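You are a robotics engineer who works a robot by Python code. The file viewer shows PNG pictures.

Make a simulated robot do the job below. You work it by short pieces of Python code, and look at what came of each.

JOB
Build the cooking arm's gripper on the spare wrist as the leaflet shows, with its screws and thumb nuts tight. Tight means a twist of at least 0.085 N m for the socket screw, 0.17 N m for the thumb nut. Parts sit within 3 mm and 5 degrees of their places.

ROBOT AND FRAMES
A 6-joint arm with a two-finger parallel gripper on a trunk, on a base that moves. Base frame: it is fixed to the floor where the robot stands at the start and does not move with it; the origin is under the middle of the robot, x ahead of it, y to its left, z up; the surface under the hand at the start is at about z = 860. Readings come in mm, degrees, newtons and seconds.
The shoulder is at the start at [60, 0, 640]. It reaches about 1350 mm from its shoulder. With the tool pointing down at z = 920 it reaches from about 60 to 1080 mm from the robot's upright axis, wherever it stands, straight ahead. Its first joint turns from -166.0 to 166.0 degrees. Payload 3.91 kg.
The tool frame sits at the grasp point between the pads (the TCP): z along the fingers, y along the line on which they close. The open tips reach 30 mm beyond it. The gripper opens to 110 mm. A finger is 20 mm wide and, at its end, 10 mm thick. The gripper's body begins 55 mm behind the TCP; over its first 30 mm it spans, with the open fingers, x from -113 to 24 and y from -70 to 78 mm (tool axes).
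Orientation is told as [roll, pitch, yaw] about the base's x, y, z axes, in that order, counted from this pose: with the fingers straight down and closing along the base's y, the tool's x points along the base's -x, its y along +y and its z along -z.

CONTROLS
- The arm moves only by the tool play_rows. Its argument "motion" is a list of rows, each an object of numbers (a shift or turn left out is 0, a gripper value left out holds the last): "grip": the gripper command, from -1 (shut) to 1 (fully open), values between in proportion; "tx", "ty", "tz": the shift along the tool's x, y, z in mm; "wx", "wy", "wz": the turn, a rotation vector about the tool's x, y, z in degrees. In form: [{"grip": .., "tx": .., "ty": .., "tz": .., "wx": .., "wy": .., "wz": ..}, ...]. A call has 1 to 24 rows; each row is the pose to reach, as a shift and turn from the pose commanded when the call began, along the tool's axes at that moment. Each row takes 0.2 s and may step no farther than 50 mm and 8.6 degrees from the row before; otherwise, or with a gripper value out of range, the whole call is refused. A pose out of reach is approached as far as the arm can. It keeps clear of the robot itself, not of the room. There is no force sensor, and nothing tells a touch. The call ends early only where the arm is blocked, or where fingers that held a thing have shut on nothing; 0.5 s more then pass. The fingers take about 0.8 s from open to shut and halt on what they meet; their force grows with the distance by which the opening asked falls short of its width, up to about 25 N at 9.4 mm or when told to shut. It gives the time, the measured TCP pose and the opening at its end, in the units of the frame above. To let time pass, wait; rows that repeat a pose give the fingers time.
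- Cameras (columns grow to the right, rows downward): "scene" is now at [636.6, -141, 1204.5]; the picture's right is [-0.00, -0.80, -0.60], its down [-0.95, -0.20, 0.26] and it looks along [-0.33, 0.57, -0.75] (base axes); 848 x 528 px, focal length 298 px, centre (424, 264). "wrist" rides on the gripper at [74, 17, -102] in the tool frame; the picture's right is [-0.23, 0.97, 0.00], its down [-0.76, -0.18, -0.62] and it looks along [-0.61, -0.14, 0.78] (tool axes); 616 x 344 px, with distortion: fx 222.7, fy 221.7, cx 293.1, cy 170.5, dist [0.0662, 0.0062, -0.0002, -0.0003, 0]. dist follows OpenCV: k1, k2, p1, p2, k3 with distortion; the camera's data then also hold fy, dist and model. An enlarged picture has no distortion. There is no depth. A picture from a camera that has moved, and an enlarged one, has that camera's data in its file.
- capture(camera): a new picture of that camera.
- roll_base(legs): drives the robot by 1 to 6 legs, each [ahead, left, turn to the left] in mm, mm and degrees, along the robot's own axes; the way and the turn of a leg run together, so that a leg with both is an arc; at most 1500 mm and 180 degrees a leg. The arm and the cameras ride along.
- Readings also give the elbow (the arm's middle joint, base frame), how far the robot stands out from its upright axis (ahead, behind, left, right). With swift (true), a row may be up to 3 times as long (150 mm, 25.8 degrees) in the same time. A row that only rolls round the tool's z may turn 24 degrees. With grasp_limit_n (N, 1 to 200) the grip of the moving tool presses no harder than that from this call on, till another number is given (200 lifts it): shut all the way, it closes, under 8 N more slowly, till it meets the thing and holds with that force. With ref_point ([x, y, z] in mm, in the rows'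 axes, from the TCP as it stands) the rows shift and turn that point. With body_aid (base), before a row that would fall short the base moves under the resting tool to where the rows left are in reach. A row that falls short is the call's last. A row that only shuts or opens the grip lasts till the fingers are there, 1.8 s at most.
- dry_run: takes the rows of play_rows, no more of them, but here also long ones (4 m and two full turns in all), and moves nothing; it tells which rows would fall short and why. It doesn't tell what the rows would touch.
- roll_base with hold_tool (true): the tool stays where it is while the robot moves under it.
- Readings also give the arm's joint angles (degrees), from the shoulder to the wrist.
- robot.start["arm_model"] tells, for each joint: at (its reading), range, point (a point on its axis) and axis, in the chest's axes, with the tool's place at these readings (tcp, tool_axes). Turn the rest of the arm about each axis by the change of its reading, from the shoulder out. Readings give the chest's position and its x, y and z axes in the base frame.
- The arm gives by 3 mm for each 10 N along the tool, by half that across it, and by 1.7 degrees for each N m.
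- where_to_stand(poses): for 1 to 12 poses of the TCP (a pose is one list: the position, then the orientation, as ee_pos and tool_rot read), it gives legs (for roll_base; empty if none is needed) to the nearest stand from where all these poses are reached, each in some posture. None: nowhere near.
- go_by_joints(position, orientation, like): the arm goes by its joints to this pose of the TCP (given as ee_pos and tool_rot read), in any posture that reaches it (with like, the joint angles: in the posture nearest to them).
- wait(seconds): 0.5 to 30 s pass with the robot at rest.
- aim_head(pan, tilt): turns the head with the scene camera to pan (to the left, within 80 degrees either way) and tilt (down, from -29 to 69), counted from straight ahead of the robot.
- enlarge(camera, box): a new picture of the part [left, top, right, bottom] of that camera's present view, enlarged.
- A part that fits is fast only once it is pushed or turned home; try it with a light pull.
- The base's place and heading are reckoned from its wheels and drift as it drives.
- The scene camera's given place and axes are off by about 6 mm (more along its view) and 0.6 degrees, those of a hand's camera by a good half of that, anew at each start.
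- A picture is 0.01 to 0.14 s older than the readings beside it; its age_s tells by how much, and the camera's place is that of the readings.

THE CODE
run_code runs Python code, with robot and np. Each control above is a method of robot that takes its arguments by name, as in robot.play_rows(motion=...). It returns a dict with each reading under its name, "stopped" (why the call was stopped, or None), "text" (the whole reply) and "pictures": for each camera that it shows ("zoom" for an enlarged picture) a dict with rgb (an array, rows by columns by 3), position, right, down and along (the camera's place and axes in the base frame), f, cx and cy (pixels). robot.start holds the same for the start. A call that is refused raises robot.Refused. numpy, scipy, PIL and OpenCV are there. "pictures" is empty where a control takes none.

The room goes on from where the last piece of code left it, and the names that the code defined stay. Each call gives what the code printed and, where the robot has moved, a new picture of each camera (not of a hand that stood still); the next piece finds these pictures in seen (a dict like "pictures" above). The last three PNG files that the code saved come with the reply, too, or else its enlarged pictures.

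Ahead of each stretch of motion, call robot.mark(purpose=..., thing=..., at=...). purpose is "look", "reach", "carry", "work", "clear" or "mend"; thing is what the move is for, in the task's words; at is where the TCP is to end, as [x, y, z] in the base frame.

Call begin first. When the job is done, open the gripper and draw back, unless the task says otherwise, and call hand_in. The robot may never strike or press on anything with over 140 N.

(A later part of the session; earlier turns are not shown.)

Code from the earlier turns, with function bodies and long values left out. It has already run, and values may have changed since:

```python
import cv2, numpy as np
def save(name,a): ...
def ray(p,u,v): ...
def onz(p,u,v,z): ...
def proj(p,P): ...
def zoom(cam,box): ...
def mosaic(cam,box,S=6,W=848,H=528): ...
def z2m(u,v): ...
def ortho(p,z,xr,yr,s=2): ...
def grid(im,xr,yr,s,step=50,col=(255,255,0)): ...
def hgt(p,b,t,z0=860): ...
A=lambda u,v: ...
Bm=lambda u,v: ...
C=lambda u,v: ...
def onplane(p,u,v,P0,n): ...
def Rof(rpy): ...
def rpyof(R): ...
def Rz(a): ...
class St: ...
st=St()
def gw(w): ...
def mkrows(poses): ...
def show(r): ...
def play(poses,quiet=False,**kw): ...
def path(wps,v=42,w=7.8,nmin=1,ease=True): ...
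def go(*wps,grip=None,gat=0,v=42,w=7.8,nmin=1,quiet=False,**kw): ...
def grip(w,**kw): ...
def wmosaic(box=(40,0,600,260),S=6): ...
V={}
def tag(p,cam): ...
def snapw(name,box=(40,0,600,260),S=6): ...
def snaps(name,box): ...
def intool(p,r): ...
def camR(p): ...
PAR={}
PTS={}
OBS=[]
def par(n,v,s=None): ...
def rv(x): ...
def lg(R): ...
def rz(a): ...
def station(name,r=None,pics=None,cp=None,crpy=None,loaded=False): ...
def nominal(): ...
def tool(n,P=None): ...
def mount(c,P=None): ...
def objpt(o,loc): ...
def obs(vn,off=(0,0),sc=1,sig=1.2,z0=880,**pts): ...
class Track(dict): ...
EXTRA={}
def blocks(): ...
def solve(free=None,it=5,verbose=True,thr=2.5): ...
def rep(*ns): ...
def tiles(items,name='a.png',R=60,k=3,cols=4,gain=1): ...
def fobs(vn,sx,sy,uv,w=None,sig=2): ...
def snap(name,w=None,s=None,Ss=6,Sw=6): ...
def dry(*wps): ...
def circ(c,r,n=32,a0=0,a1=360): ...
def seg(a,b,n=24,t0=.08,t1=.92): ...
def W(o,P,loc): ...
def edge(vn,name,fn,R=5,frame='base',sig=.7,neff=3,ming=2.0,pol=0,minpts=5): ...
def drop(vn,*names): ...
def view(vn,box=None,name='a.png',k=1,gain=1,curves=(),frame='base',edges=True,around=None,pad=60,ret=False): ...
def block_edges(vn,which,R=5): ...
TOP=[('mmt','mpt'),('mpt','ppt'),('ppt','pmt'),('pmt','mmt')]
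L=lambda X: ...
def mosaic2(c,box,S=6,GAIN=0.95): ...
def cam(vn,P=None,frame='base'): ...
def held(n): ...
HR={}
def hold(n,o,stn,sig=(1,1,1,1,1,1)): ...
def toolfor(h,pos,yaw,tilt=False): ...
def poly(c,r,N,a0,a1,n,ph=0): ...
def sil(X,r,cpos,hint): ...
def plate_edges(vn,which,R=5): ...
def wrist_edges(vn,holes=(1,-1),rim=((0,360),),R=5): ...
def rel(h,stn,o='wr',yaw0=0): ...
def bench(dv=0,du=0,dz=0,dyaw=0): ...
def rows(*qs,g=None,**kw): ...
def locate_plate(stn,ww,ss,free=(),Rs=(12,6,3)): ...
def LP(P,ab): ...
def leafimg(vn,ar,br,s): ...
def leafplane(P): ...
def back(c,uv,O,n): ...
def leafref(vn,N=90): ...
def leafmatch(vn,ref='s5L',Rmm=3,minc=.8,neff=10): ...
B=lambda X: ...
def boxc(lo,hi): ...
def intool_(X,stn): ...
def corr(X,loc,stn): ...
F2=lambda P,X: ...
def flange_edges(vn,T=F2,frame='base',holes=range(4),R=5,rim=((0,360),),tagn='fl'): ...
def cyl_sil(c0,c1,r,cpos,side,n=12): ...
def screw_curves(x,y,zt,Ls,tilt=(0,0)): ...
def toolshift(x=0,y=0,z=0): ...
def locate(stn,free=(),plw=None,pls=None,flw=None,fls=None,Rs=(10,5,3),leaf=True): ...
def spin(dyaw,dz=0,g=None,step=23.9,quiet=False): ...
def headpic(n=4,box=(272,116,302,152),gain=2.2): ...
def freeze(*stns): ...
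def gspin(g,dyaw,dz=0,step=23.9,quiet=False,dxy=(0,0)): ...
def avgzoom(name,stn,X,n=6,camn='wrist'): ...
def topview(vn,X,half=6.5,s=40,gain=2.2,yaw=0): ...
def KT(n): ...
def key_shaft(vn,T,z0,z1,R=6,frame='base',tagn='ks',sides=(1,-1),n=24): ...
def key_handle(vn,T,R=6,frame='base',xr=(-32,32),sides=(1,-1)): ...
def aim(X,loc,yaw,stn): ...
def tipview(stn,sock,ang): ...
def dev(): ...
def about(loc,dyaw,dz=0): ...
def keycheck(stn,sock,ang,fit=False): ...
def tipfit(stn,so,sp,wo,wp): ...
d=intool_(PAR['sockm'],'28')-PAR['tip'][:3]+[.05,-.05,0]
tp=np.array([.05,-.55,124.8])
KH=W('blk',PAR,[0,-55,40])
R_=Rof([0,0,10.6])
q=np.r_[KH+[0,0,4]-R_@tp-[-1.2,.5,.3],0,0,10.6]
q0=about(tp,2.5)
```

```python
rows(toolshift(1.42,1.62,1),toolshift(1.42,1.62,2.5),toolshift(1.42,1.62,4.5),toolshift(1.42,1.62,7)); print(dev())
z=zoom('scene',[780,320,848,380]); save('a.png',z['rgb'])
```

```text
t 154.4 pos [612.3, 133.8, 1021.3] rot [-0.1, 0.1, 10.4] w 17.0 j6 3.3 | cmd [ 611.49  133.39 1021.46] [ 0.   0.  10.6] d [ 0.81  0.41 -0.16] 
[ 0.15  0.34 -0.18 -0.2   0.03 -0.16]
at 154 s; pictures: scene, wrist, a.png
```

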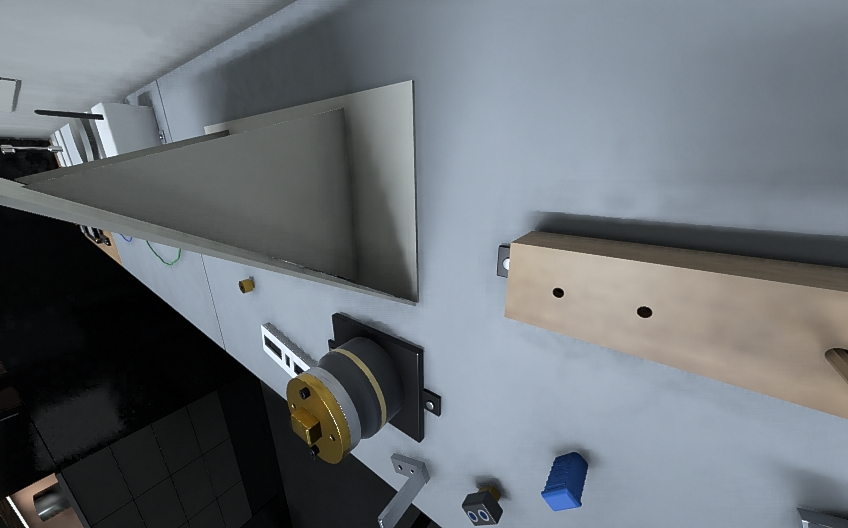

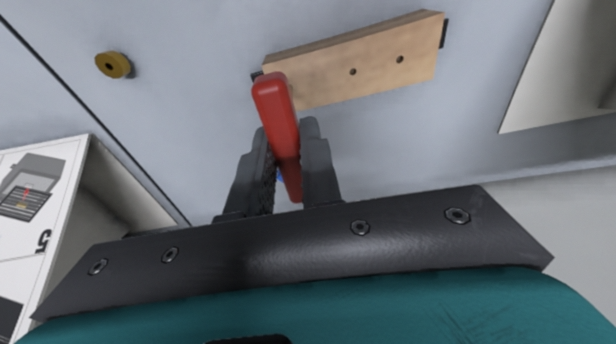

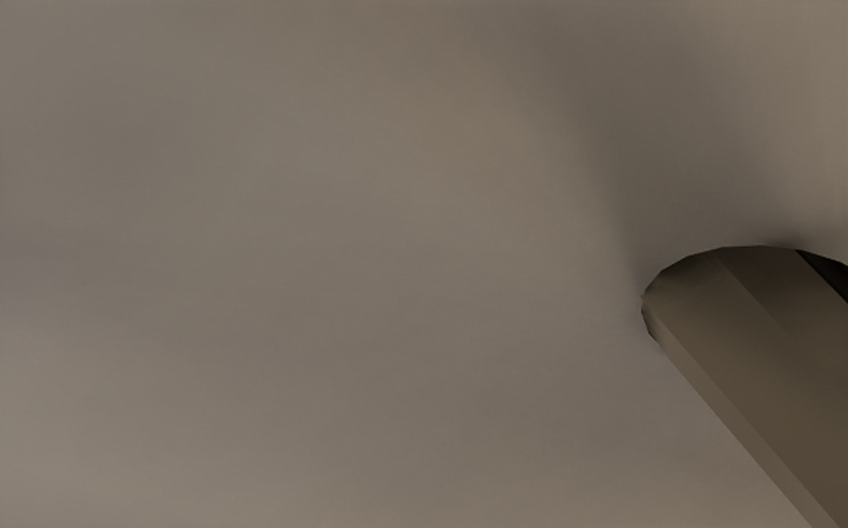

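```python
go(np.r_[st.p[:2]+[0,-.2],991.5,st.rpy],v=14); print(dev())
robot.mark(purpose='clear',thing='hex key',at=[611,133,1035])
grip(36)
bo=PAR['bo']; print(bo); robot.mark(purpose='reach',thing='gripper body',at=[float(bo[0]),float(bo[1]),923])
x,y=st.p[:2]; a=bo[2]-180; X=bo[:2]+[.6,-.3]
go([x,y,1032,10],[470,90,1035,-42],[X[0]+8,X[1]+2,985,a+3],[X[0],X[1],955,a],[X[0],X[1],923.5,a],grip=70,gat=.25,w=8.3)
snap('31',w=(150,0,440,215))
def body_edges(vn,T,frame='base',R=5,tagn='bo'):
    for s,(x0,x1) in((1,(14,68)),(-1,(14,68))): edge(vn,tagn+'side%d'%s,lambda P,s=s,x0=x0,x1=x1:T(P,seg([x0,s*P['bd'][1],P['bd'][3]],[x1,s*P['bd'][1],P['bd'][3]],30,0,1)),R,frame,ming=1)
def body_curves(T): return [T(PAR,e) for e in boxc([-76,-25,30],[76,25,56])]+[T(PAR,circ([x,0,z],1.7,21,0,378)) for x,z in((58,PAR['bs'][1]),(36,PAR['bs'][3]),(-36,PAR['bs'][3]))]
view('w31',k=.85,gain=1.4,curves=body_curves(lambda P,X:W('bo',P,X)))
```

```text
t 156.0 pos [612.2, 132.3, 991.3] rot [-0.3, -0.1, 10.4] w 17.0 j6 3.3 | cmd [611.49 133.19 991.5 ] [ 0.   0.  10.6] d [ 0.71 -0.89 -0.2 ] 
[ 0.4  -0.26  0.09 -0.28 -0.03 -0.16]
t 156.6 pos [611.5, 134.8, 992.0] rot [0.0, 0.1, 10.4] w 35.9 j6 3.3 | cmd [611.49 133.19 991.5 ] [ 0.   0.  10.6] d [0.01 1.61 0.5 ] 
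[316.79  50.49  94.56]
t 161.0 pos [318.9, 53.7, 923.3] rot [0.1, 0.1, -85.4] w 69.9 j6 96.9 | cmd [317.39  50.19 923.5 ] [  0.     0.   -85.44] d [ 1.51  3.51 -0.2 ] 
station 31 [ 0.99  2.78 -0.13  0.19 -0.09 -0.  ]
a.png w31 off (0, 0) k 0.85 (1096, 1479, 3)
at 161 s; pictures: scene, wrist, a.png
```

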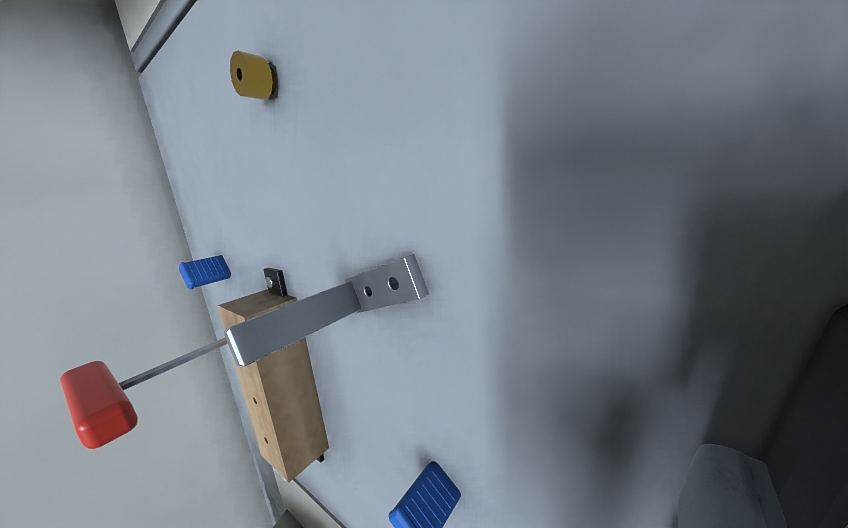

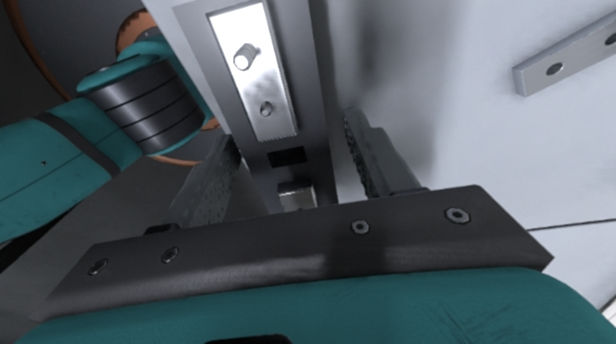

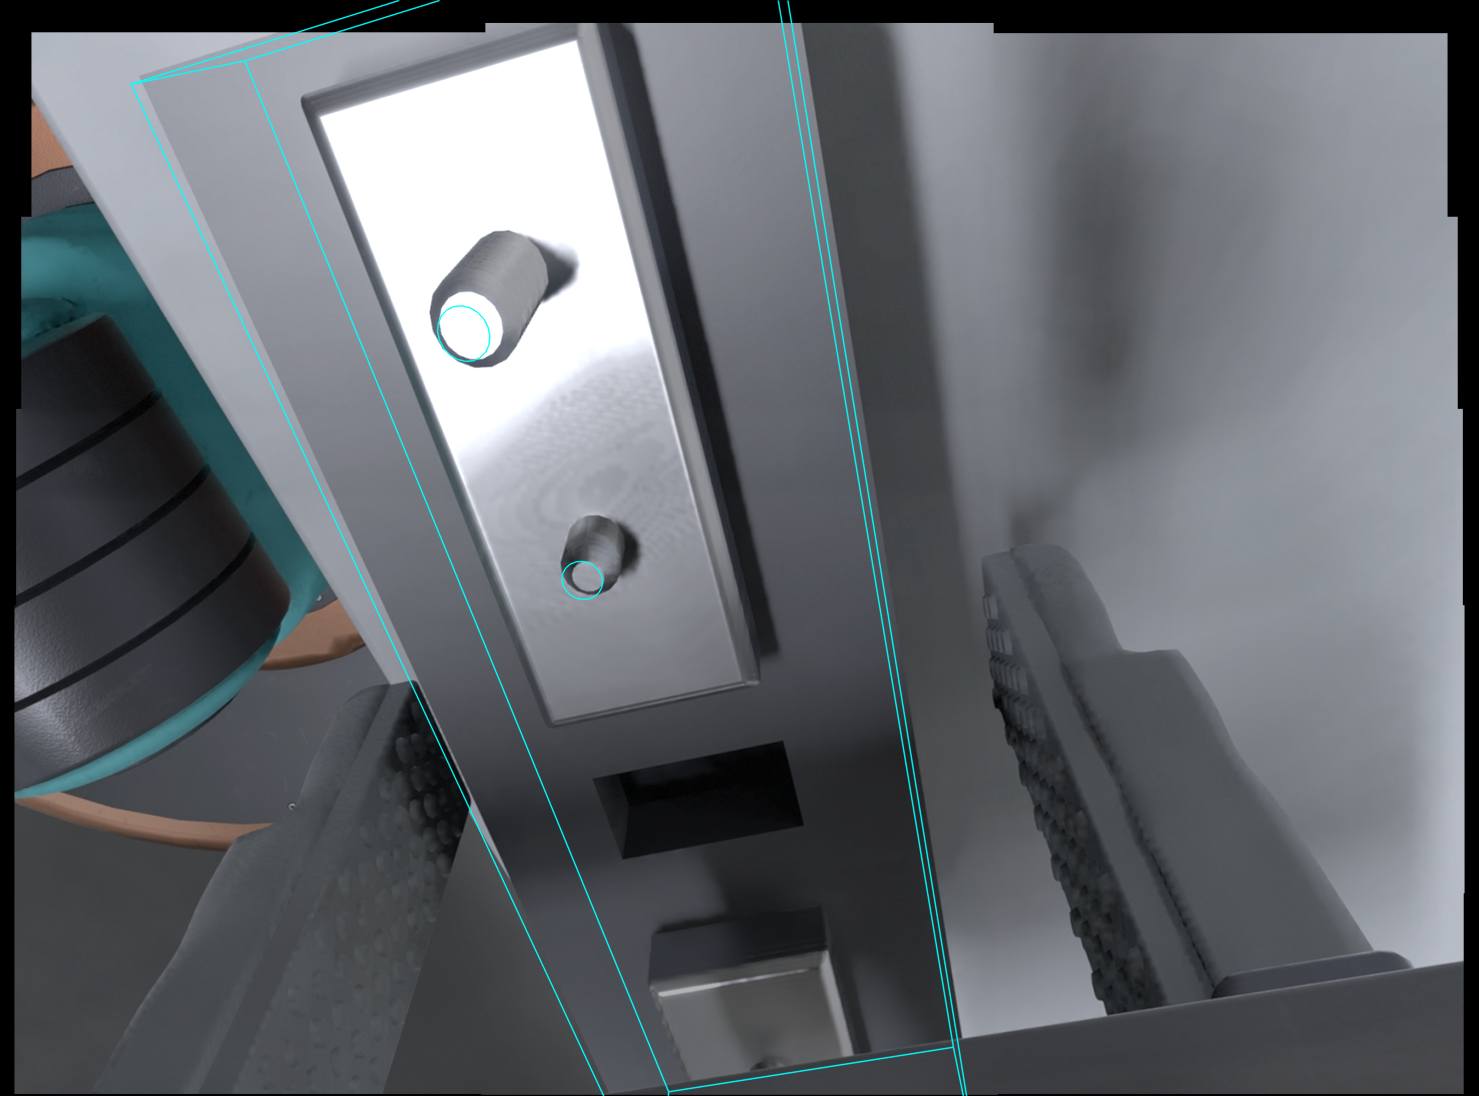

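```python
snap('31',s=(160,30,480,528),Ss=4)
obs('w31',(0,0),.85,Gppt=(139,76),studp=(471,326),pinp=(588,577),slotpp=(592,779),slotpm=(783,741),slotmm=(804,825),slotmp=(622,859))
solve(['S31'])
BT=lambda P,X:W('bo',P,X)
body_edges('w31',BT,R=4); block_edges('s31',[('mmt','mpt'),('pmt','mmt')],5)
solve(); rep('S31','bo','bd','bs','bsl'); print(intool_(W('bo',PAR,[0,0,0]),'31'))
hold('Hbo','bo','31',(2,2,1,1,1,1))
grip(0)
B0=F2(PAR,[0,0,9.4]); print(B0)
robot.mark(purpose='carry',thing='gripper body',at=[float(B0[0]),float(B0[1]),1015])
PAR['Hbo'][1]=0; q=toolfor('Hbo',B0+[0,0,20],PAR['fl2'][2]); q[:3]-=[0,1,-1]; print(q)
x,y=st.p[:2]
go([x,y,965,st.rpy[2]],[345,170,1050,-83],q+[-4,-22,24,0,0,0],q)
snap('32',w=(150,0,470,200),s=(300,60,848,528),Ss=3)
view('w32',k=.85,gain=1.4)
```

```text
station 31 [ 0.99  2.78 -0.13  0.19 -0.09 -0.  ]
rms 0.73 bad: []
rms 0.74 bad: []
S31 [ 0.57  2.48  0.08  0.2  -0.09 -0.01] +- [0.2  0.2  0.19 0.05 0.05 0.04]
bo [316.98  50.55  94.56] +- [0.21 0.2  0.06]
bd [75.94 25.02 29.97 55.75] +- [0.09 0.04 0.22 0.18]
bs [57.94 81.55 35.79 72.33] +- [0.09 0.2  0.1  0.21]
bsl [ 5.86 10.96] +- [0.06 0.06]
[-2.24 -1.27 63.59]
t 162.1 pos [317.9, 52.2, 923.3] rot [0.1, 0.1, -85.4] w 50.0 j6 96.9 | cmd [317.39  50.19 923.5 ] [  0.     0.   -85.44] d [ 0.51  2.01 -0.2 ] 
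[390.17 390.52 951.2 ]
[ 389.75  391.72 1035.79    0.      0.    -79.36]
t 165.8 pos [389.2, 392.0, 1034.5] rot [-0.2, -0.4, -79.5] w 50.1 j6 129.7 | cmd [ 389.75  391.72 1035.79] [  0.     0.   -79.36] d [-0.55  0.28 -1.29] 
station 32 [-0.27  0.46 -1.22 -0.37  0.1  -0.16]
a.png w32 off (0, 0) k 0.85 (1020, 1632, 3)
at 166 s; pictures: scene, wrist, a.png
```

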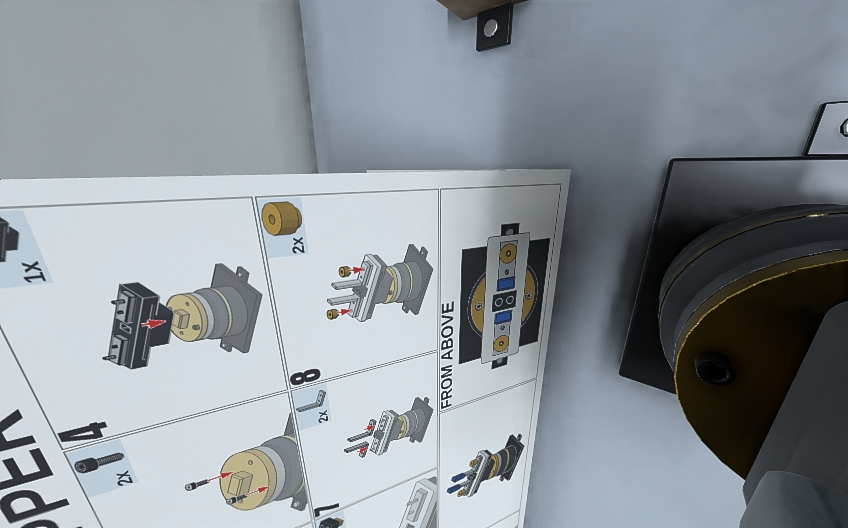

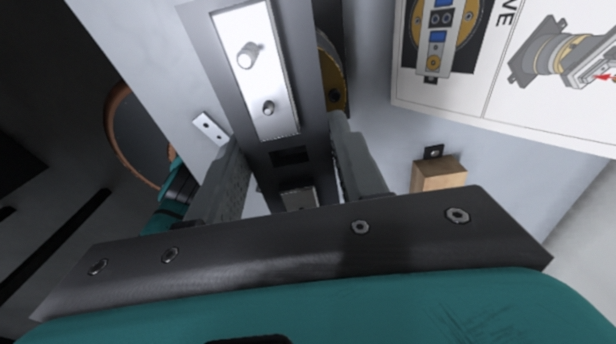

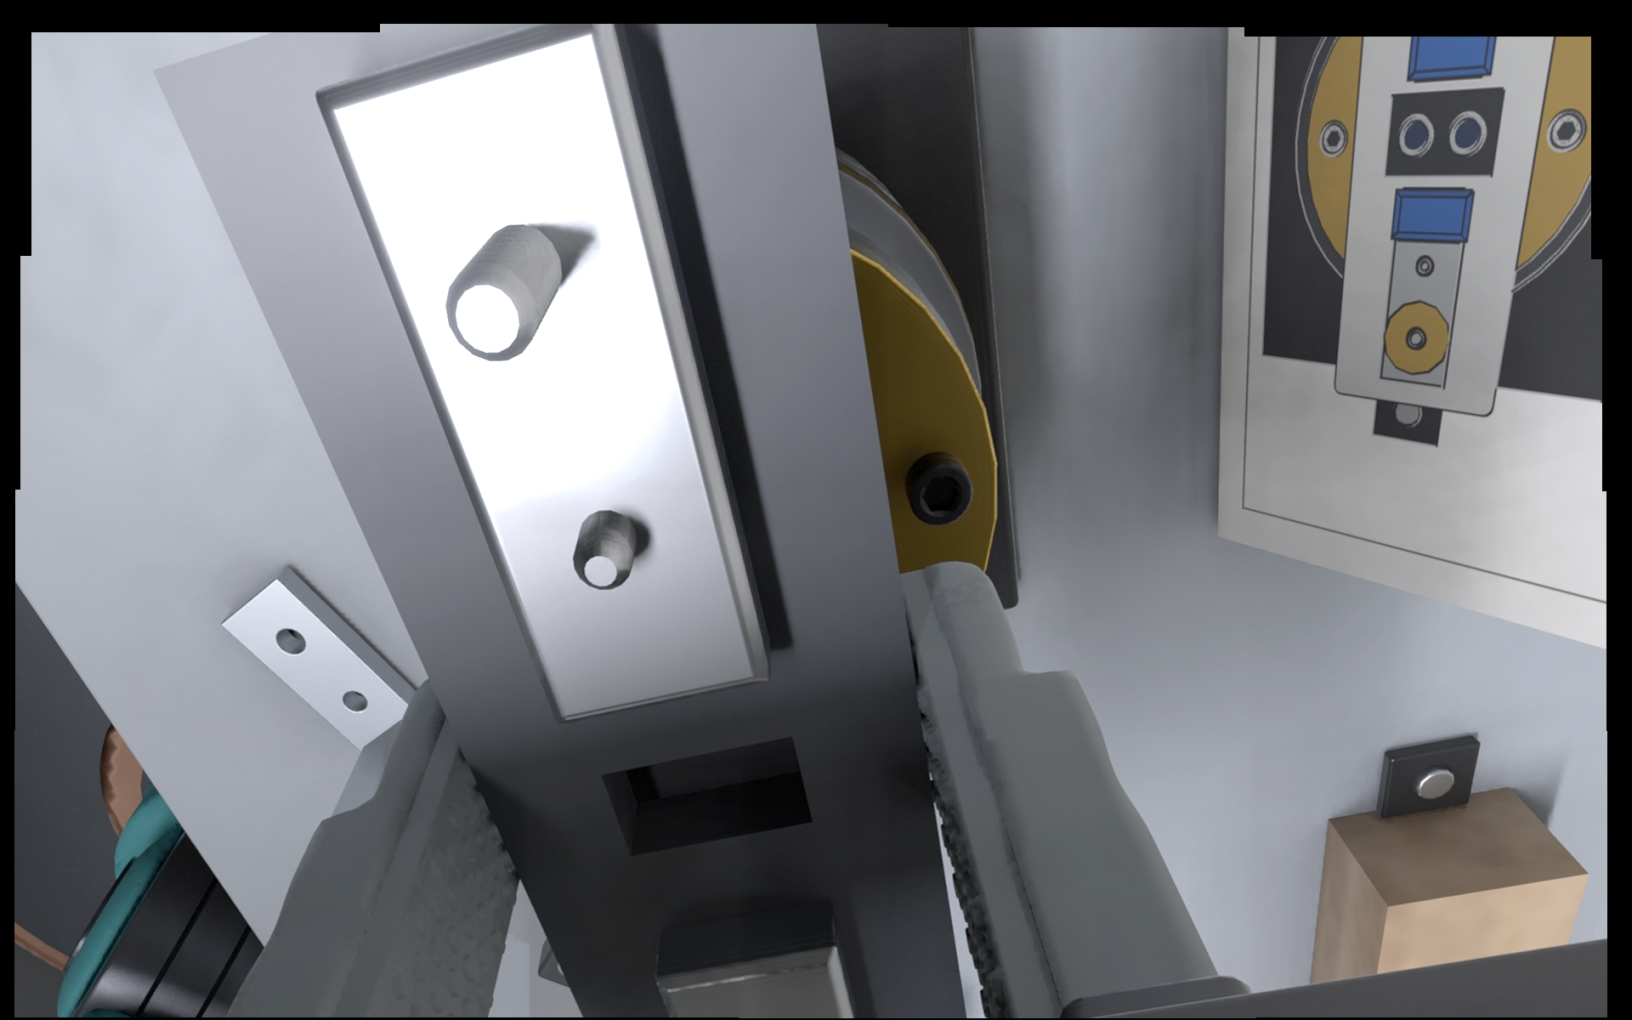

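```python
def localpt(o,n): return rz(-PAR[o][2])@(PTS[n](PAR)-W(o,PAR,[0,0,0]))
def hobs(vn,h,o,off=(0,0),sc=1,sig=1.2,**pts):
    for n,q in pts.items():
        uv=(np.array(q,float)+.5)/sc-.5+off; X=localpt(o,n)
        EXTRA[('h',vn,n)]=lambda P,X=X,uv=uv:(proj(cam(vn,P,'tool'),held(h)(P,X))-uv)/sig
hobs('w32','Hbo','bo',(0,0),.85,Gppt=(153,70),studp=(487,319),pinp=(600,571.5),slotpp=(602,774),slotpm=(792,737),slotmm=(812,821),slotmp=(631,855))
obs('w32',(0,0),.85,f2o=(290.5,641),f2i=(355,701.5),Bmpt=(1388,907),Bppt=(1588,873),Bmpb=(1328,819),Bppb=(1508,788))
solve(['Hbo']); body_edges('w32',held('Hbo'),'tool',4)
locate('32',free=['Hbo'],flw=((-100,-40),),fls=((-160,-60),),pls=[('u',1,.8,.97),('u',-1,.65,.97)])
print(PAR['fl2']); solve(); rep('Hbo','fl2','wr'); rel('Hbo','32','fl2')
view('s32',(900,250,1644,1404),name='a.png',gain=1.5)
```

```text
rms 0.46 bad: []
rms 0.72 bad: []
S32 [ 0.24  0.34 -1.14 -0.28  0.08 -0.21] +- [0.07 0.08 0.08 0.02 0.03 0.02]
[390.17 390.52 100.64]
rms 0.74 bad: []
Hbo [-2.11 -0.01 63.9  -0.17  0.04  0.01] +- [0.17 0.17 0.34 0.12 0.09 0.06]
fl2 [390.08 390.49 100.72] +- [0.17 0.17 0.94]
wr [390.36 390.46  10.67] +- [0.15 0.16 0.04]
rel (v,u,z) [ -0.8    0.06 110.75] rot [ 0.07  0.43 -0.29]
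a.png s32 off (900, 250) k 1 (1154, 744, 3)
at 166 s; pictures: a.png
```

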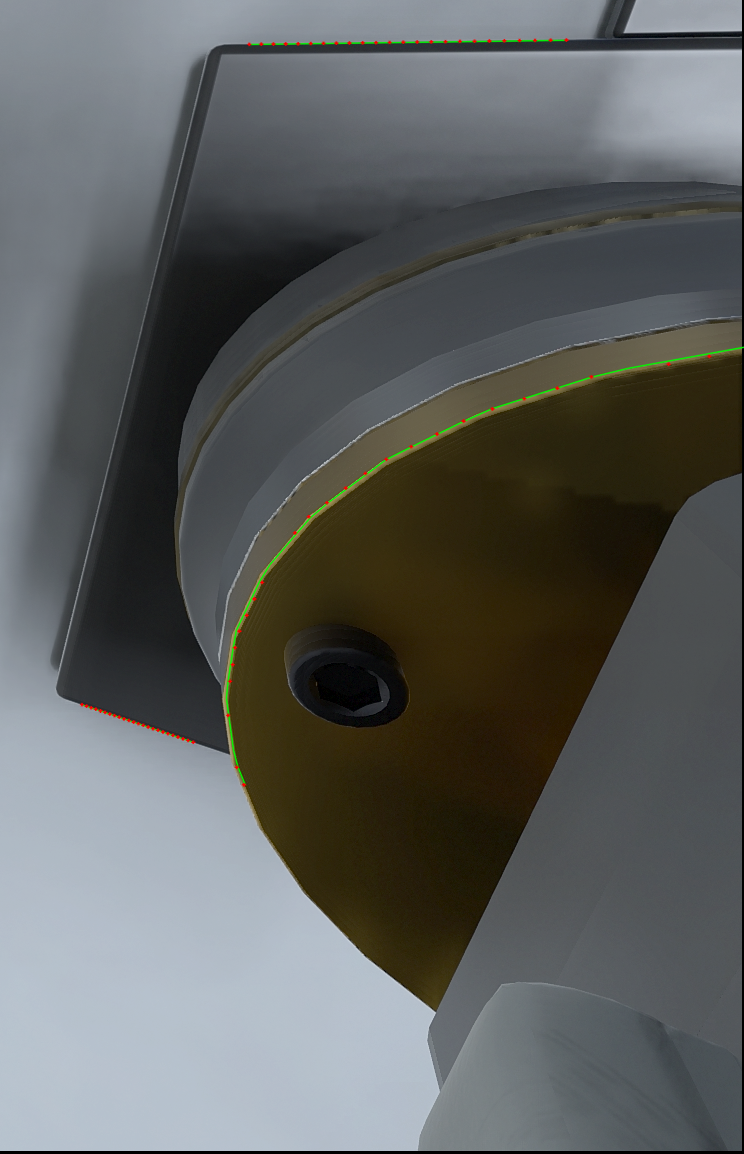

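```python
def placecmd(h,stn,pos,yaw,ktilt=1.):
    d=PAR['S'+stn]; Rh=rv(PAR[h][3:])@HR[h]; Ra=rz(yaw)@Rh.T; rpy=rpyof(rv(d[3:]).T@Ra); rpy[2]+=360*np.round((st.rpy[2]-rpy[2])/360)
    rpy[:2]=st.rpy[:2]+ktilt*(rpy[:2]-st.rpy[:2]); Ra=rv(d[3:])@Rof(rpy)
    return np.r_[np.array(pos)-Ra@PAR[h][:3]-d[:3],rpy]
def up(q,z): return np.array(q)+[0,0,z,0,0,0]
QB=placecmd('Hbo','32',F2(PAR,[0,0,9.4]),PAR['wr'][2]+90,.6); print(QB-np.r_[st.p,st.rpy])
rows(*[up(QB,z) for z in(17,14.5,12,9,5.5,2,-1,-3.5)]); print(dev())
def heldcheck(stn,h,o,ref,pts,h2,half=22):
    HR[h2]=HR[h]; par(h2,PAR[h],[3,3,3,2,2,2]); vn='w'+stn; ca,cb=cam(ref,frame='tool'),cam(vn,frame='tool'); out={}
    for n in pts:
        X=held(h)(PAR,localpt(o,n)); a,b=proj(ca,X),proj(cb,X)
        g=lambda c,uv,r:cv2.magnitude(*[cv2.Sobel(cv2.GaussianBlur(np.sqrt(cv2.getRectSubPix(c['rgb'],(2*r+1,2*r+1),tuple(map(float,uv))).astype(np.float32).mean(2)),(0,0),1.3),cv2.CV_32F,i,1-i) for i in(0,1)])
        m=cv2.matchTemplate(g(cb,b,half+35),g(ca,a,half),cv2.TM_CCOEFF_NORMED); y,x=np.unravel_index(m.argmax(),m.shape); out[n]=b+[x-35,y-35]; print(n,x-35,y-35,m.max().round(2),end='; ')
    hobs(vn,h2,o,**out); solve([h2]); print(PAR[h2]-PAR[h])
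snap('33',w=(165,0,470,180),s=(400,140,700,440),Ss=3); locate('33')
heldcheck('33','Hbo','bo','w32',['Gppt','pinp','slotpp','slotpm','slotmm','slotmp'],'Hbo2'); rel('Hbo2','33','fl2')
```

```text
[ -0.09   0.51 -19.51   0.04   0.25   0.24]
t 167.5 pos [390.0, 392.7, 1016.6] rot [0.0, 0.2, -79.1] w 50.1 j6 129.0 | cmd [ 389.66  392.23 1012.78] [  0.04   0.25 -79.13] d [0.34 0.47 3.82] 
[0.68 0.54 4.07 0.   0.03 0.07]
station 33 [0.66 0.5  4.09 0.   0.03 0.07]
rms 0.24 bad: []
S33 [ 0.44  0.67  4.31 -0.01  0.01  0.1 ] +- [0.1  0.13 0.12 0.04 0.05 0.03]
Gppt 0 -1 0.98; pinp 0 -1 0.96; slotpp 0 0 0.99; slotpm 0 0 0.99; slotmm 0 0 0.99; slotmp 0 0 0.97; rms 0.06 bad: []
[-0.04 -0.01 -0.07  0.03 -0.09  0.  ]
rel (v,u,z) [ 0.49 -0.48 93.26] rot [-0.07 -0.01  0.24]
at 168 s; pictures: scene, wrist, 1237_zoom.png, 1238_zoom.png, 1239_zoom.png
```

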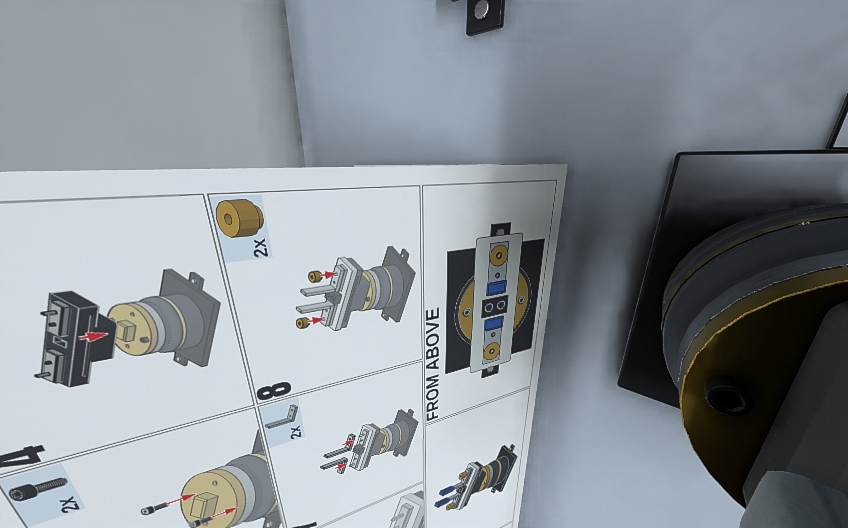

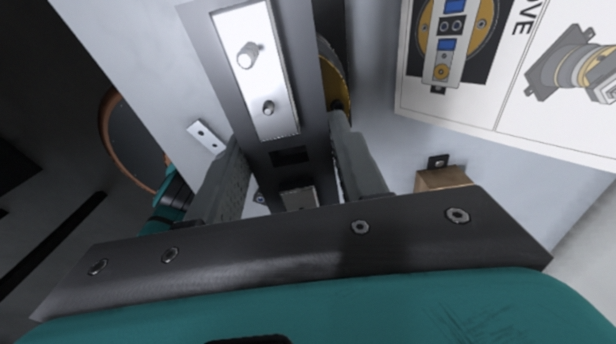

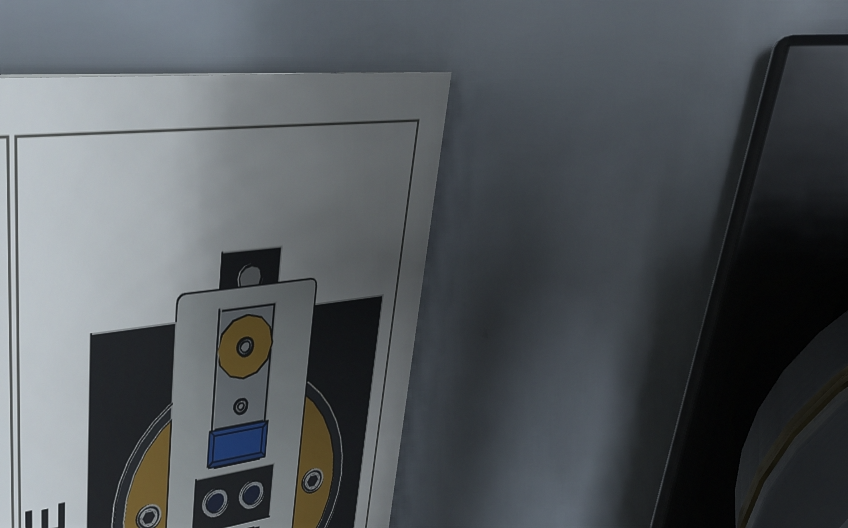

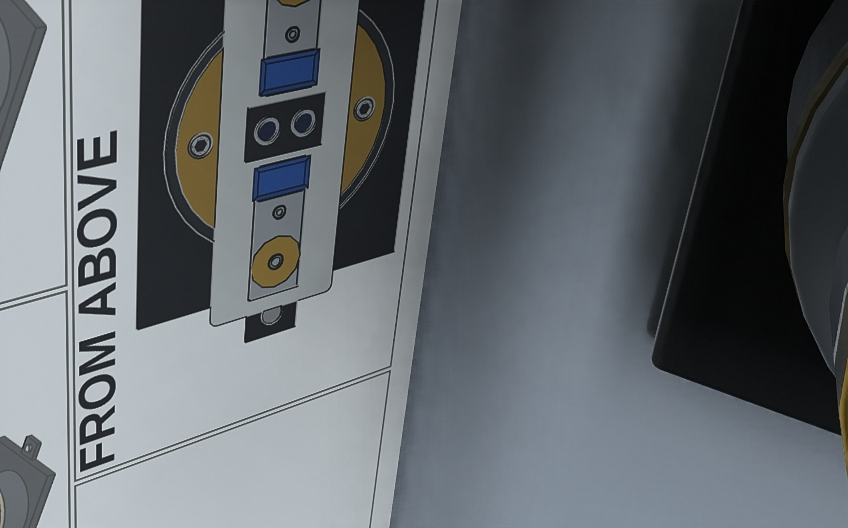

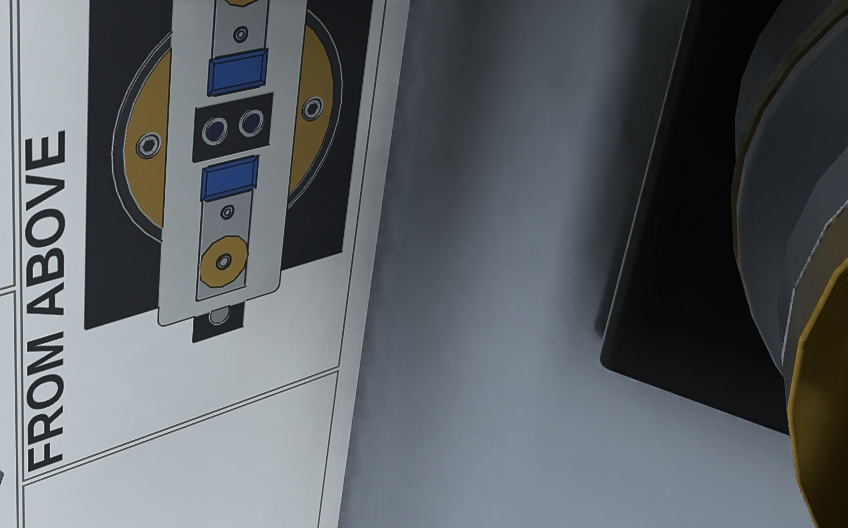

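```python
freeze('33')
robot.mark(purpose='work',thing='gripper body',at=[float(x) for x in QB[:3]])
rows(up(QB,-5.5),up(QB,-7.5)); print(dev())
snap('34',w=(165,0,470,180),s=(400,140,700,440),Ss=3); locate('34')
heldcheck('34','Hbo','bo','w32',['Gppt','pinp','slotpp','slotpm','slotmm','slotmp'],'Hbo2'); rel('Hbo2','34','fl2'); freeze('34')
save('a.png',zoom('scene',[660,260,848,528])['rgb'])
```

```text
t 168.2 pos [391.0, 392.9, 1016.0] rot [0.1, 0.2, -79.1] w 50.1 j6 129.1 | cmd [ 389.66  392.23 1008.78] [  0.04   0.25 -79.13] d [1.34 0.67 7.22] 
[ 0.49  0.5   6.81 -0.01 -0.06  0.05]
station 34 [ 0.54  0.51  6.83 -0.01 -0.06  0.05]
rms 0.26 bad: []
S34 [ 0.14  0.45  7.31 -0.03 -0.08  0.1 ] +- [0.1  0.14 0.12 0.04 0.05 0.03]
Gppt 0 -1 0.98; pinp 0 0 0.94; slotpp 0 0 0.97; slotpm 0 0 0.99; slotmm 0 0 1.0; slotmp 0 0 0.97; rms 0.05 bad: []
[ 0.05  0.04 -0.04 -0.03  0.02  0.03]
rel (v,u,z) [ 0.38 -0.3  92.24] rot [-0.22 -0.09  0.21]
at 168 s; pictures: scene, wrist, a.png
```

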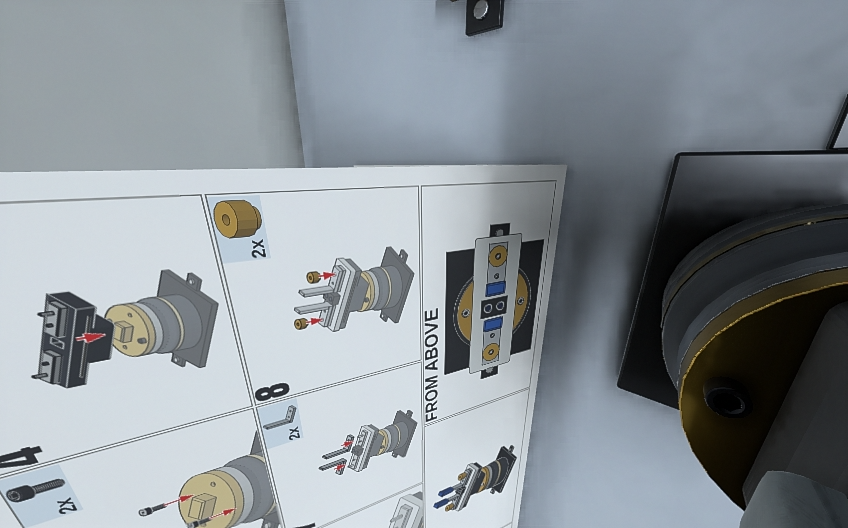

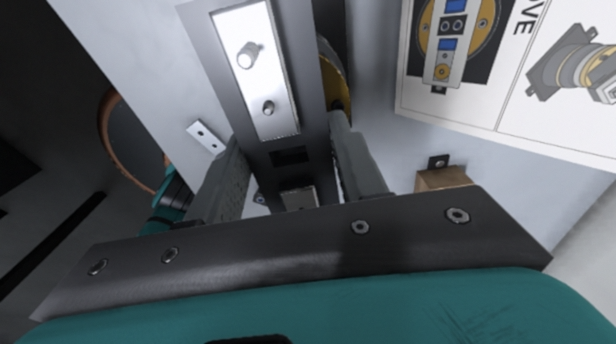

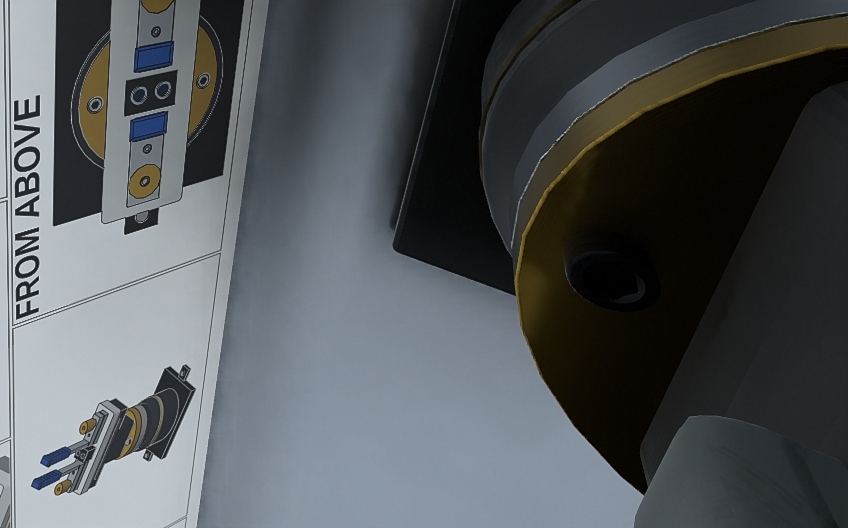

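```python
rows(up(QB,-9),up(QB,-10.5)); print(dev())
snap('35',w=(165,0,470,180),s=(400,140,700,440),Ss=3); locate('35')
heldcheck('35','Hbo','bo','w32',['Gppt','pinp','slotpp','slotpm','slotmm','slotmp'],'Hbo2'); rel('Hbo2','35','fl2'); freeze('35')
save('a.png',np.zeros((8,8,3)))
```

```text
t 168.7 pos [391.0, 392.9, 1016.0] rot [0.1, 0.2, -79.1] w 50.1 j6 129.1 | cmd [ 389.66  392.23 1005.78] [  0.04   0.25 -79.13] d [ 1.34  0.67 10.22] 
[ 0.52  0.51  9.82 -0.01 -0.06  0.05]
station 35 [ 0.56  0.51  9.84 -0.01 -0.06  0.05]
rms 0.26 bad: []
S35 [ 0.14  0.45 10.31 -0.02 -0.08  0.09] +- [0.1  0.14 0.12 0.04 0.05 0.03]
Gppt 0 -1 0.98; pinp 0 0 0.94; slotpp 0 0 0.98; slotpm 0 0 0.99; slotmm 0 0 1.0; slotmp 0 0 0.97; rms 0.05 bad: []
[ 0.05  0.04 -0.04 -0.03  0.02  0.03]
rel (v,u,z) [ 0.39 -0.3  92.24] rot [-0.22 -0.09  0.21]
at 169 s; pictures: scene, wrist, a.png
```

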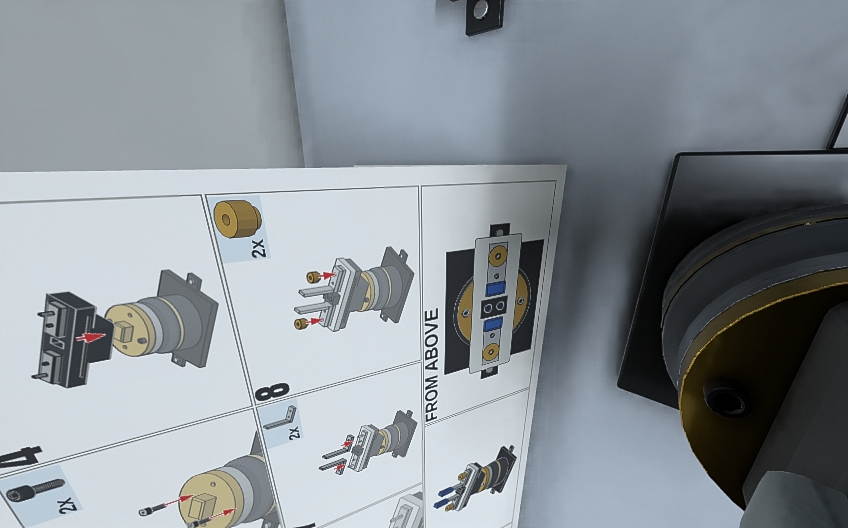

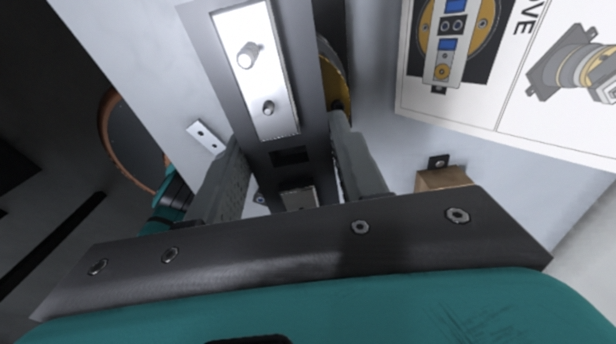

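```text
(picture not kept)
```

```python
rows(up(QB,-4),up(QB,1),up(QB,3.2)); print(dev())
snap('36',w=(165,0,470,180),s=(400,140,700,440),Ss=3); locate('36')
heldcheck('36','Hbo','bo','w32',['Gppt','pinp','slotpp','slotpm','slotmm','slotmp'],'Hbo2'); rel('Hbo2','36','fl2'); freeze('36')
par('co',[284,578,90]); par('cod',[73,16,12,6.5,12,13])
for sx,a in((1,'p'),(-1,'m')):
    for sy,b in((1,'p'),(-1,'m')):
        for c,i,j in(('o',0,2),('i',1,2),('s',3,4)): PTS['C'+c+a+b]=objpt('co',lambda P,sx=sx,sy=sy,i=i,j=j:[sx*P['cod'][i],sy*P['cod'][j],P['cod'][5]])
OBS[:]=[o for o in OBS if not o[1].startswith('cw')]
obs('s23c',Copm=(262,555),Copp=(245,652),Cipm=(493,675),Cipp=(467,776),Cspm=(541,701),Cspp=(514,803),Csmm=(604,734),Csmp=(574,836),Cimm=(657,761),Cimp=(624,865),Comm=(956,917),Comp=(912,1025),nut2=(107,141.5))
obs('w9b',Copm=(228,256),Copp=(267,364),Cipm=(571,352),Cipp=(590,450),Cspm=(631,369),Cspp=(647,466),Csmm=(709,391),Csmp=(721,486),Cimm=(767,407),Cimp=(777,501),Comm=(1062,490),Comp=(1057,576))
obs('s1',(1700,1800),Copm=(254,479),Copp=(272,544),Cipp=(384,597),Cipm=(366,523))
obs('w23b',nut1=(193,661.5),f1o=(296,284),f1i=(385,352.5))
solve(['co','cod','Xnut2','Xnut1']); rep('co','cod','Xnut2','Xnut1')
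view('w21b',k=2)
```

```text
t 169.5 pos [391.0, 393.0, 1016.0] rot [0.1, 0.2, -79.1] w 50.1 j6 129.1 | cmd [ 389.66  392.23 1019.48] [  0.04   0.25 -79.13] d [ 1.34  0.77 -3.48] 
[ 0.56  0.56 -3.86 -0.02 -0.05  0.05]
station 36 [ 0.6   0.57 -3.85 -0.02 -0.05  0.05]
rms 0.26 bad: []
S36 [ 0.16  0.48 -3.39 -0.04 -0.07  0.09] +- [0.1  0.14 0.12 0.04 0.05 0.03]
Gppt 0 -1 0.98; pinp 0 0 0.94; slotpp 0 0 0.99; slotpm 0 0 0.99; slotmm 0 0 0.99; slotmp 0 0 0.96; rms 0.05 bad: []
[ 0.05  0.04 -0.04 -0.03  0.02  0.03]
rel (v,u,z) [ 0.39 -0.3  92.24] rot [-0.2  -0.07  0.2 ]
rms 0.56 bad: []
co [290.27 575.11  90.05] +- [0.18 0.13 0.07]
cod [72.68 17.28 11.75  6.74 11.74 12.73] +- [0.11 0.08 0.07 0.08 0.1  0.23]
Xnut2 [374.9  698.31 877.9 ] +- [0.31 0.61 0.5 ]
Xnut1 [594.32 -43.23 877.91] +- [0.17 0.23 0.26]
a.png w21b off (0, 0) k 2 (720, 1232, 3)
at 170 s; pictures: scene, wrist, a.png
```

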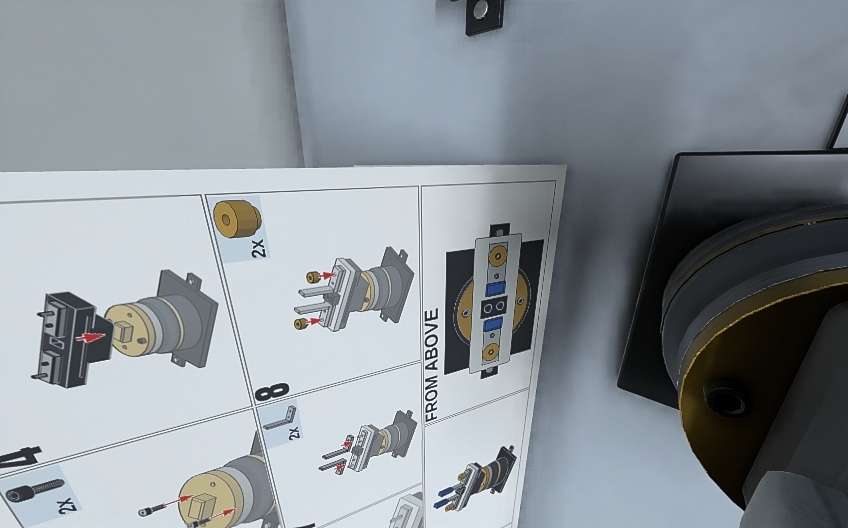

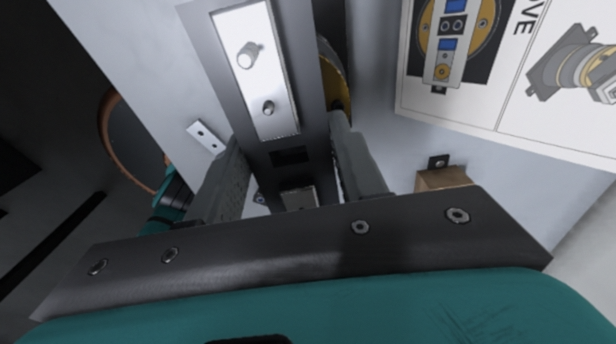

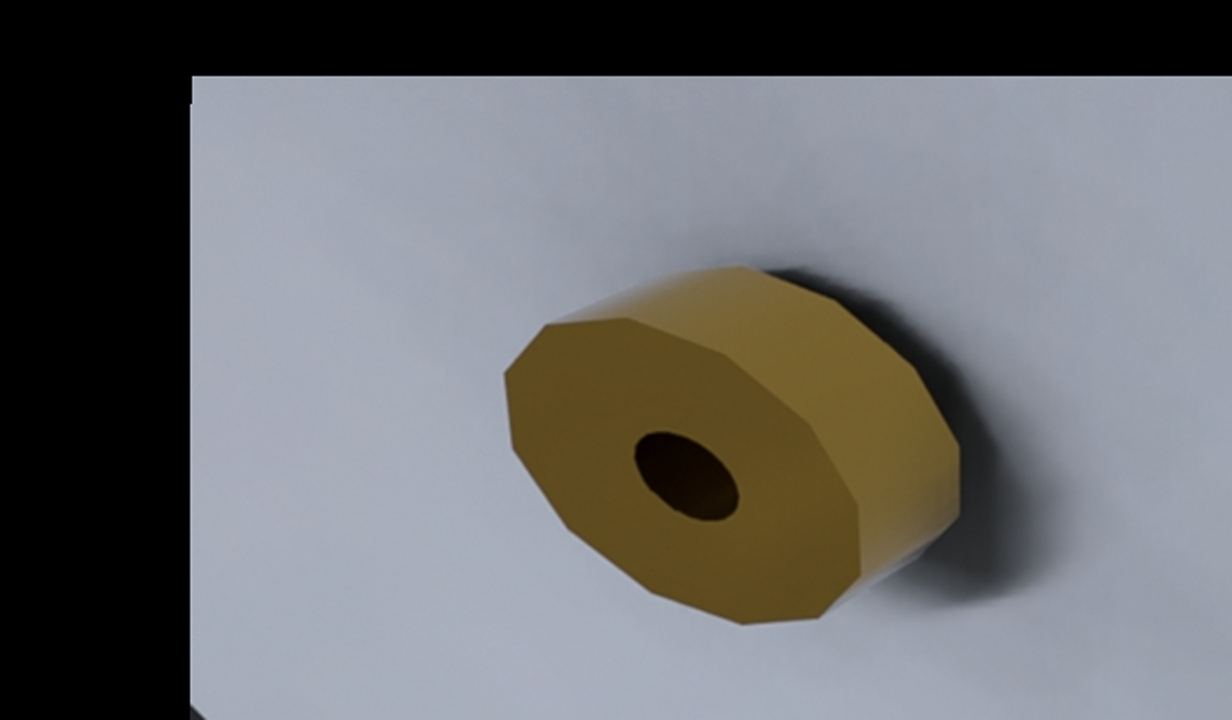

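```python
SUP={}
for k,v in V.items():
    rd=v['read']
    if abs(v['crpy'][:2]).max()>1 or k in('s0f',): continue
    so=rd['stands out']; bx,by,_=rd['robot x, y, heading']; R=Rof(v['crpy'])
    for d,val in(([1,0,0],so[0]+bx-v['cp'][0]),([0,1,0],so[2]+by-v['cp'][1] if so[2]>306 else None)):
        if val is not None:
            t=R.T@np.array(d); SUP[int(round(np.degrees(np.arctan2(t[1],t[0]))))%360]=round(float(val))
print(sorted(SUP.items()))
for n in('L1','L2','f1i','f1o','f2i','f2o'): print(n,PAR['X'+n])
for a,b in(('L1','L2'),('f1i','f1o'),('f2i','f2o')):
    d=PAR['X'+b]-PAR['X'+a]; print(a,np.degrees(np.arctan2(d[1],d[0])),np.linalg.norm(d))
print([onz(cam('s1'),2800+u,1950+v,895) for u,v in((1058,178),(1197,247),(1069,398),(943,322))])
print([onz(cam('s2'),1400+u,100+v,895) for u,v in((318,86),(383,200),(313,254),(248,144))])
```

```text
[(10, 101), (11, 100), (19, 98), (24, 96), (34, 99), (39, 97), (40, 96), (58, 77), (62, 78), (64, 72), (67, 72), (69, 69), (72, 61), (74, 67), (82, 68), (95, 94), (100, 102), (101, 104), (102, 99), (109, 113), (114, 119), (148, 128), (154, 127), (163, 128), (168, 125), (172, 124), (180, 121), (191, 120), (192, 117), (281, 63), (304, 62), (309, 61), (310, 60), (328, 77), (332, 80), (337, 86), (339, 88), (344, 91)]
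L1 [351.82 223.   887.33]
L2 [338.12 231.16 887.28]
f1i [500.32  67.23 867.76]
f1o [481.21  56.22 867.7 ]
f2i [287.46 313.31 867.63]
f2o [275.45 331.73 867.7 ]
L1 149.22502852427078 15.94206066058285
f1i -150.05101506805377 22.051275379897756
f2i 123.11227698313773 21.996609276043944
[array([457.39, 181.56, 895.  ]), array([451.56, 169.54, 895.  ]), array([429.64, 181.05, 895.  ]), array([436.34, 192.89, 895.  ])]
[array([731.13, 107.35, 895.  ]), array([714.34, 124.34, 895.  ]), array([723.15, 133.94, 895.  ]), array([740.72, 116.78, 895.  ])]
at 170 s; pictures: none, as the robot has not moved
```

```python
p_,R_=tool('36'); Xb=p_+R_@PAR['Hbo2'][:3]; par('bo2',[Xb[0],Xb[1],100.8],[.5,.5,.3]); par('bo2z',92.1,.3); print(PAR['bo2'])
B2=lambda P,X:W('bo2',P,np.array(X,float)+[0,0,P['bo2z'][0]])
robot.mark(purpose='clear',thing='gripper body',at=[390,392,1072])
q=up(QB,.3); play([(q[:3],q[3:],None),(q[:3],q[3:],gw(74))])
co=PAR['co']; X=W('co',PAR,[15,0,32.6]); a=co[2]-180; X=X-[0,.7,-.8]
robot.mark(purpose='reach',thing='cover',at=[float(x) for x in X])
x,y=st.p[:2]
go([x,y,1062,-79.5],[365,450,1085,-82],[292,585,1045,-88],[X[0]-3,X[1]+8,965,a],[X[0],X[1],918,a],[X[0],X[1],X[2],a],v=38)
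snap('37',w=(165,0,400,200))
CT=lambda P,X:W('co',P,X)
def cover_curves(T):
    o,i,w,sx,sy,h=PAR['cod']; return [T(PAR,[[a,b,h],[a,-b,h],[c,-b,h],[c,b,h],[a,b,h]]) for a,c,b in((o,i,w),(sx,-sx,sy),(-i,-o,w),(79.5,-79.5,28.5))]
view('w37',k=.85,curves=cover_curves(CT)); print(intool_(W('co',PAR,[0,0,0]),'37'))
```

```text
[390.31 390.93 100.8 ]
t 170.2 pos [390.0, 393.8, 1016.1] rot [0.0, 0.2, -79.0] w 73.9 j6 129.1 | cmd [ 389.66  392.23 1016.58] [  0.04   0.25 -79.13] d [ 0.34  1.57 -0.48] 
t 173.5 pos [288.5, 590.1, 894.5] rot [0.1, 0.1, -89.9] w 73.9 j6 158.9 | cmd [290.26 589.41 893.39] [  0.     0.   -89.95] d [-1.76  0.69  1.11] 
station 37 [-1.47  0.73  0.95  0.09 -0.08  0.03]
a.png w37 off (0, 0) k 0.85 (1020, 1198, 3)
[-15.09   1.42  34.33]
at 173 s; pictures: scene, wrist, a.png
```

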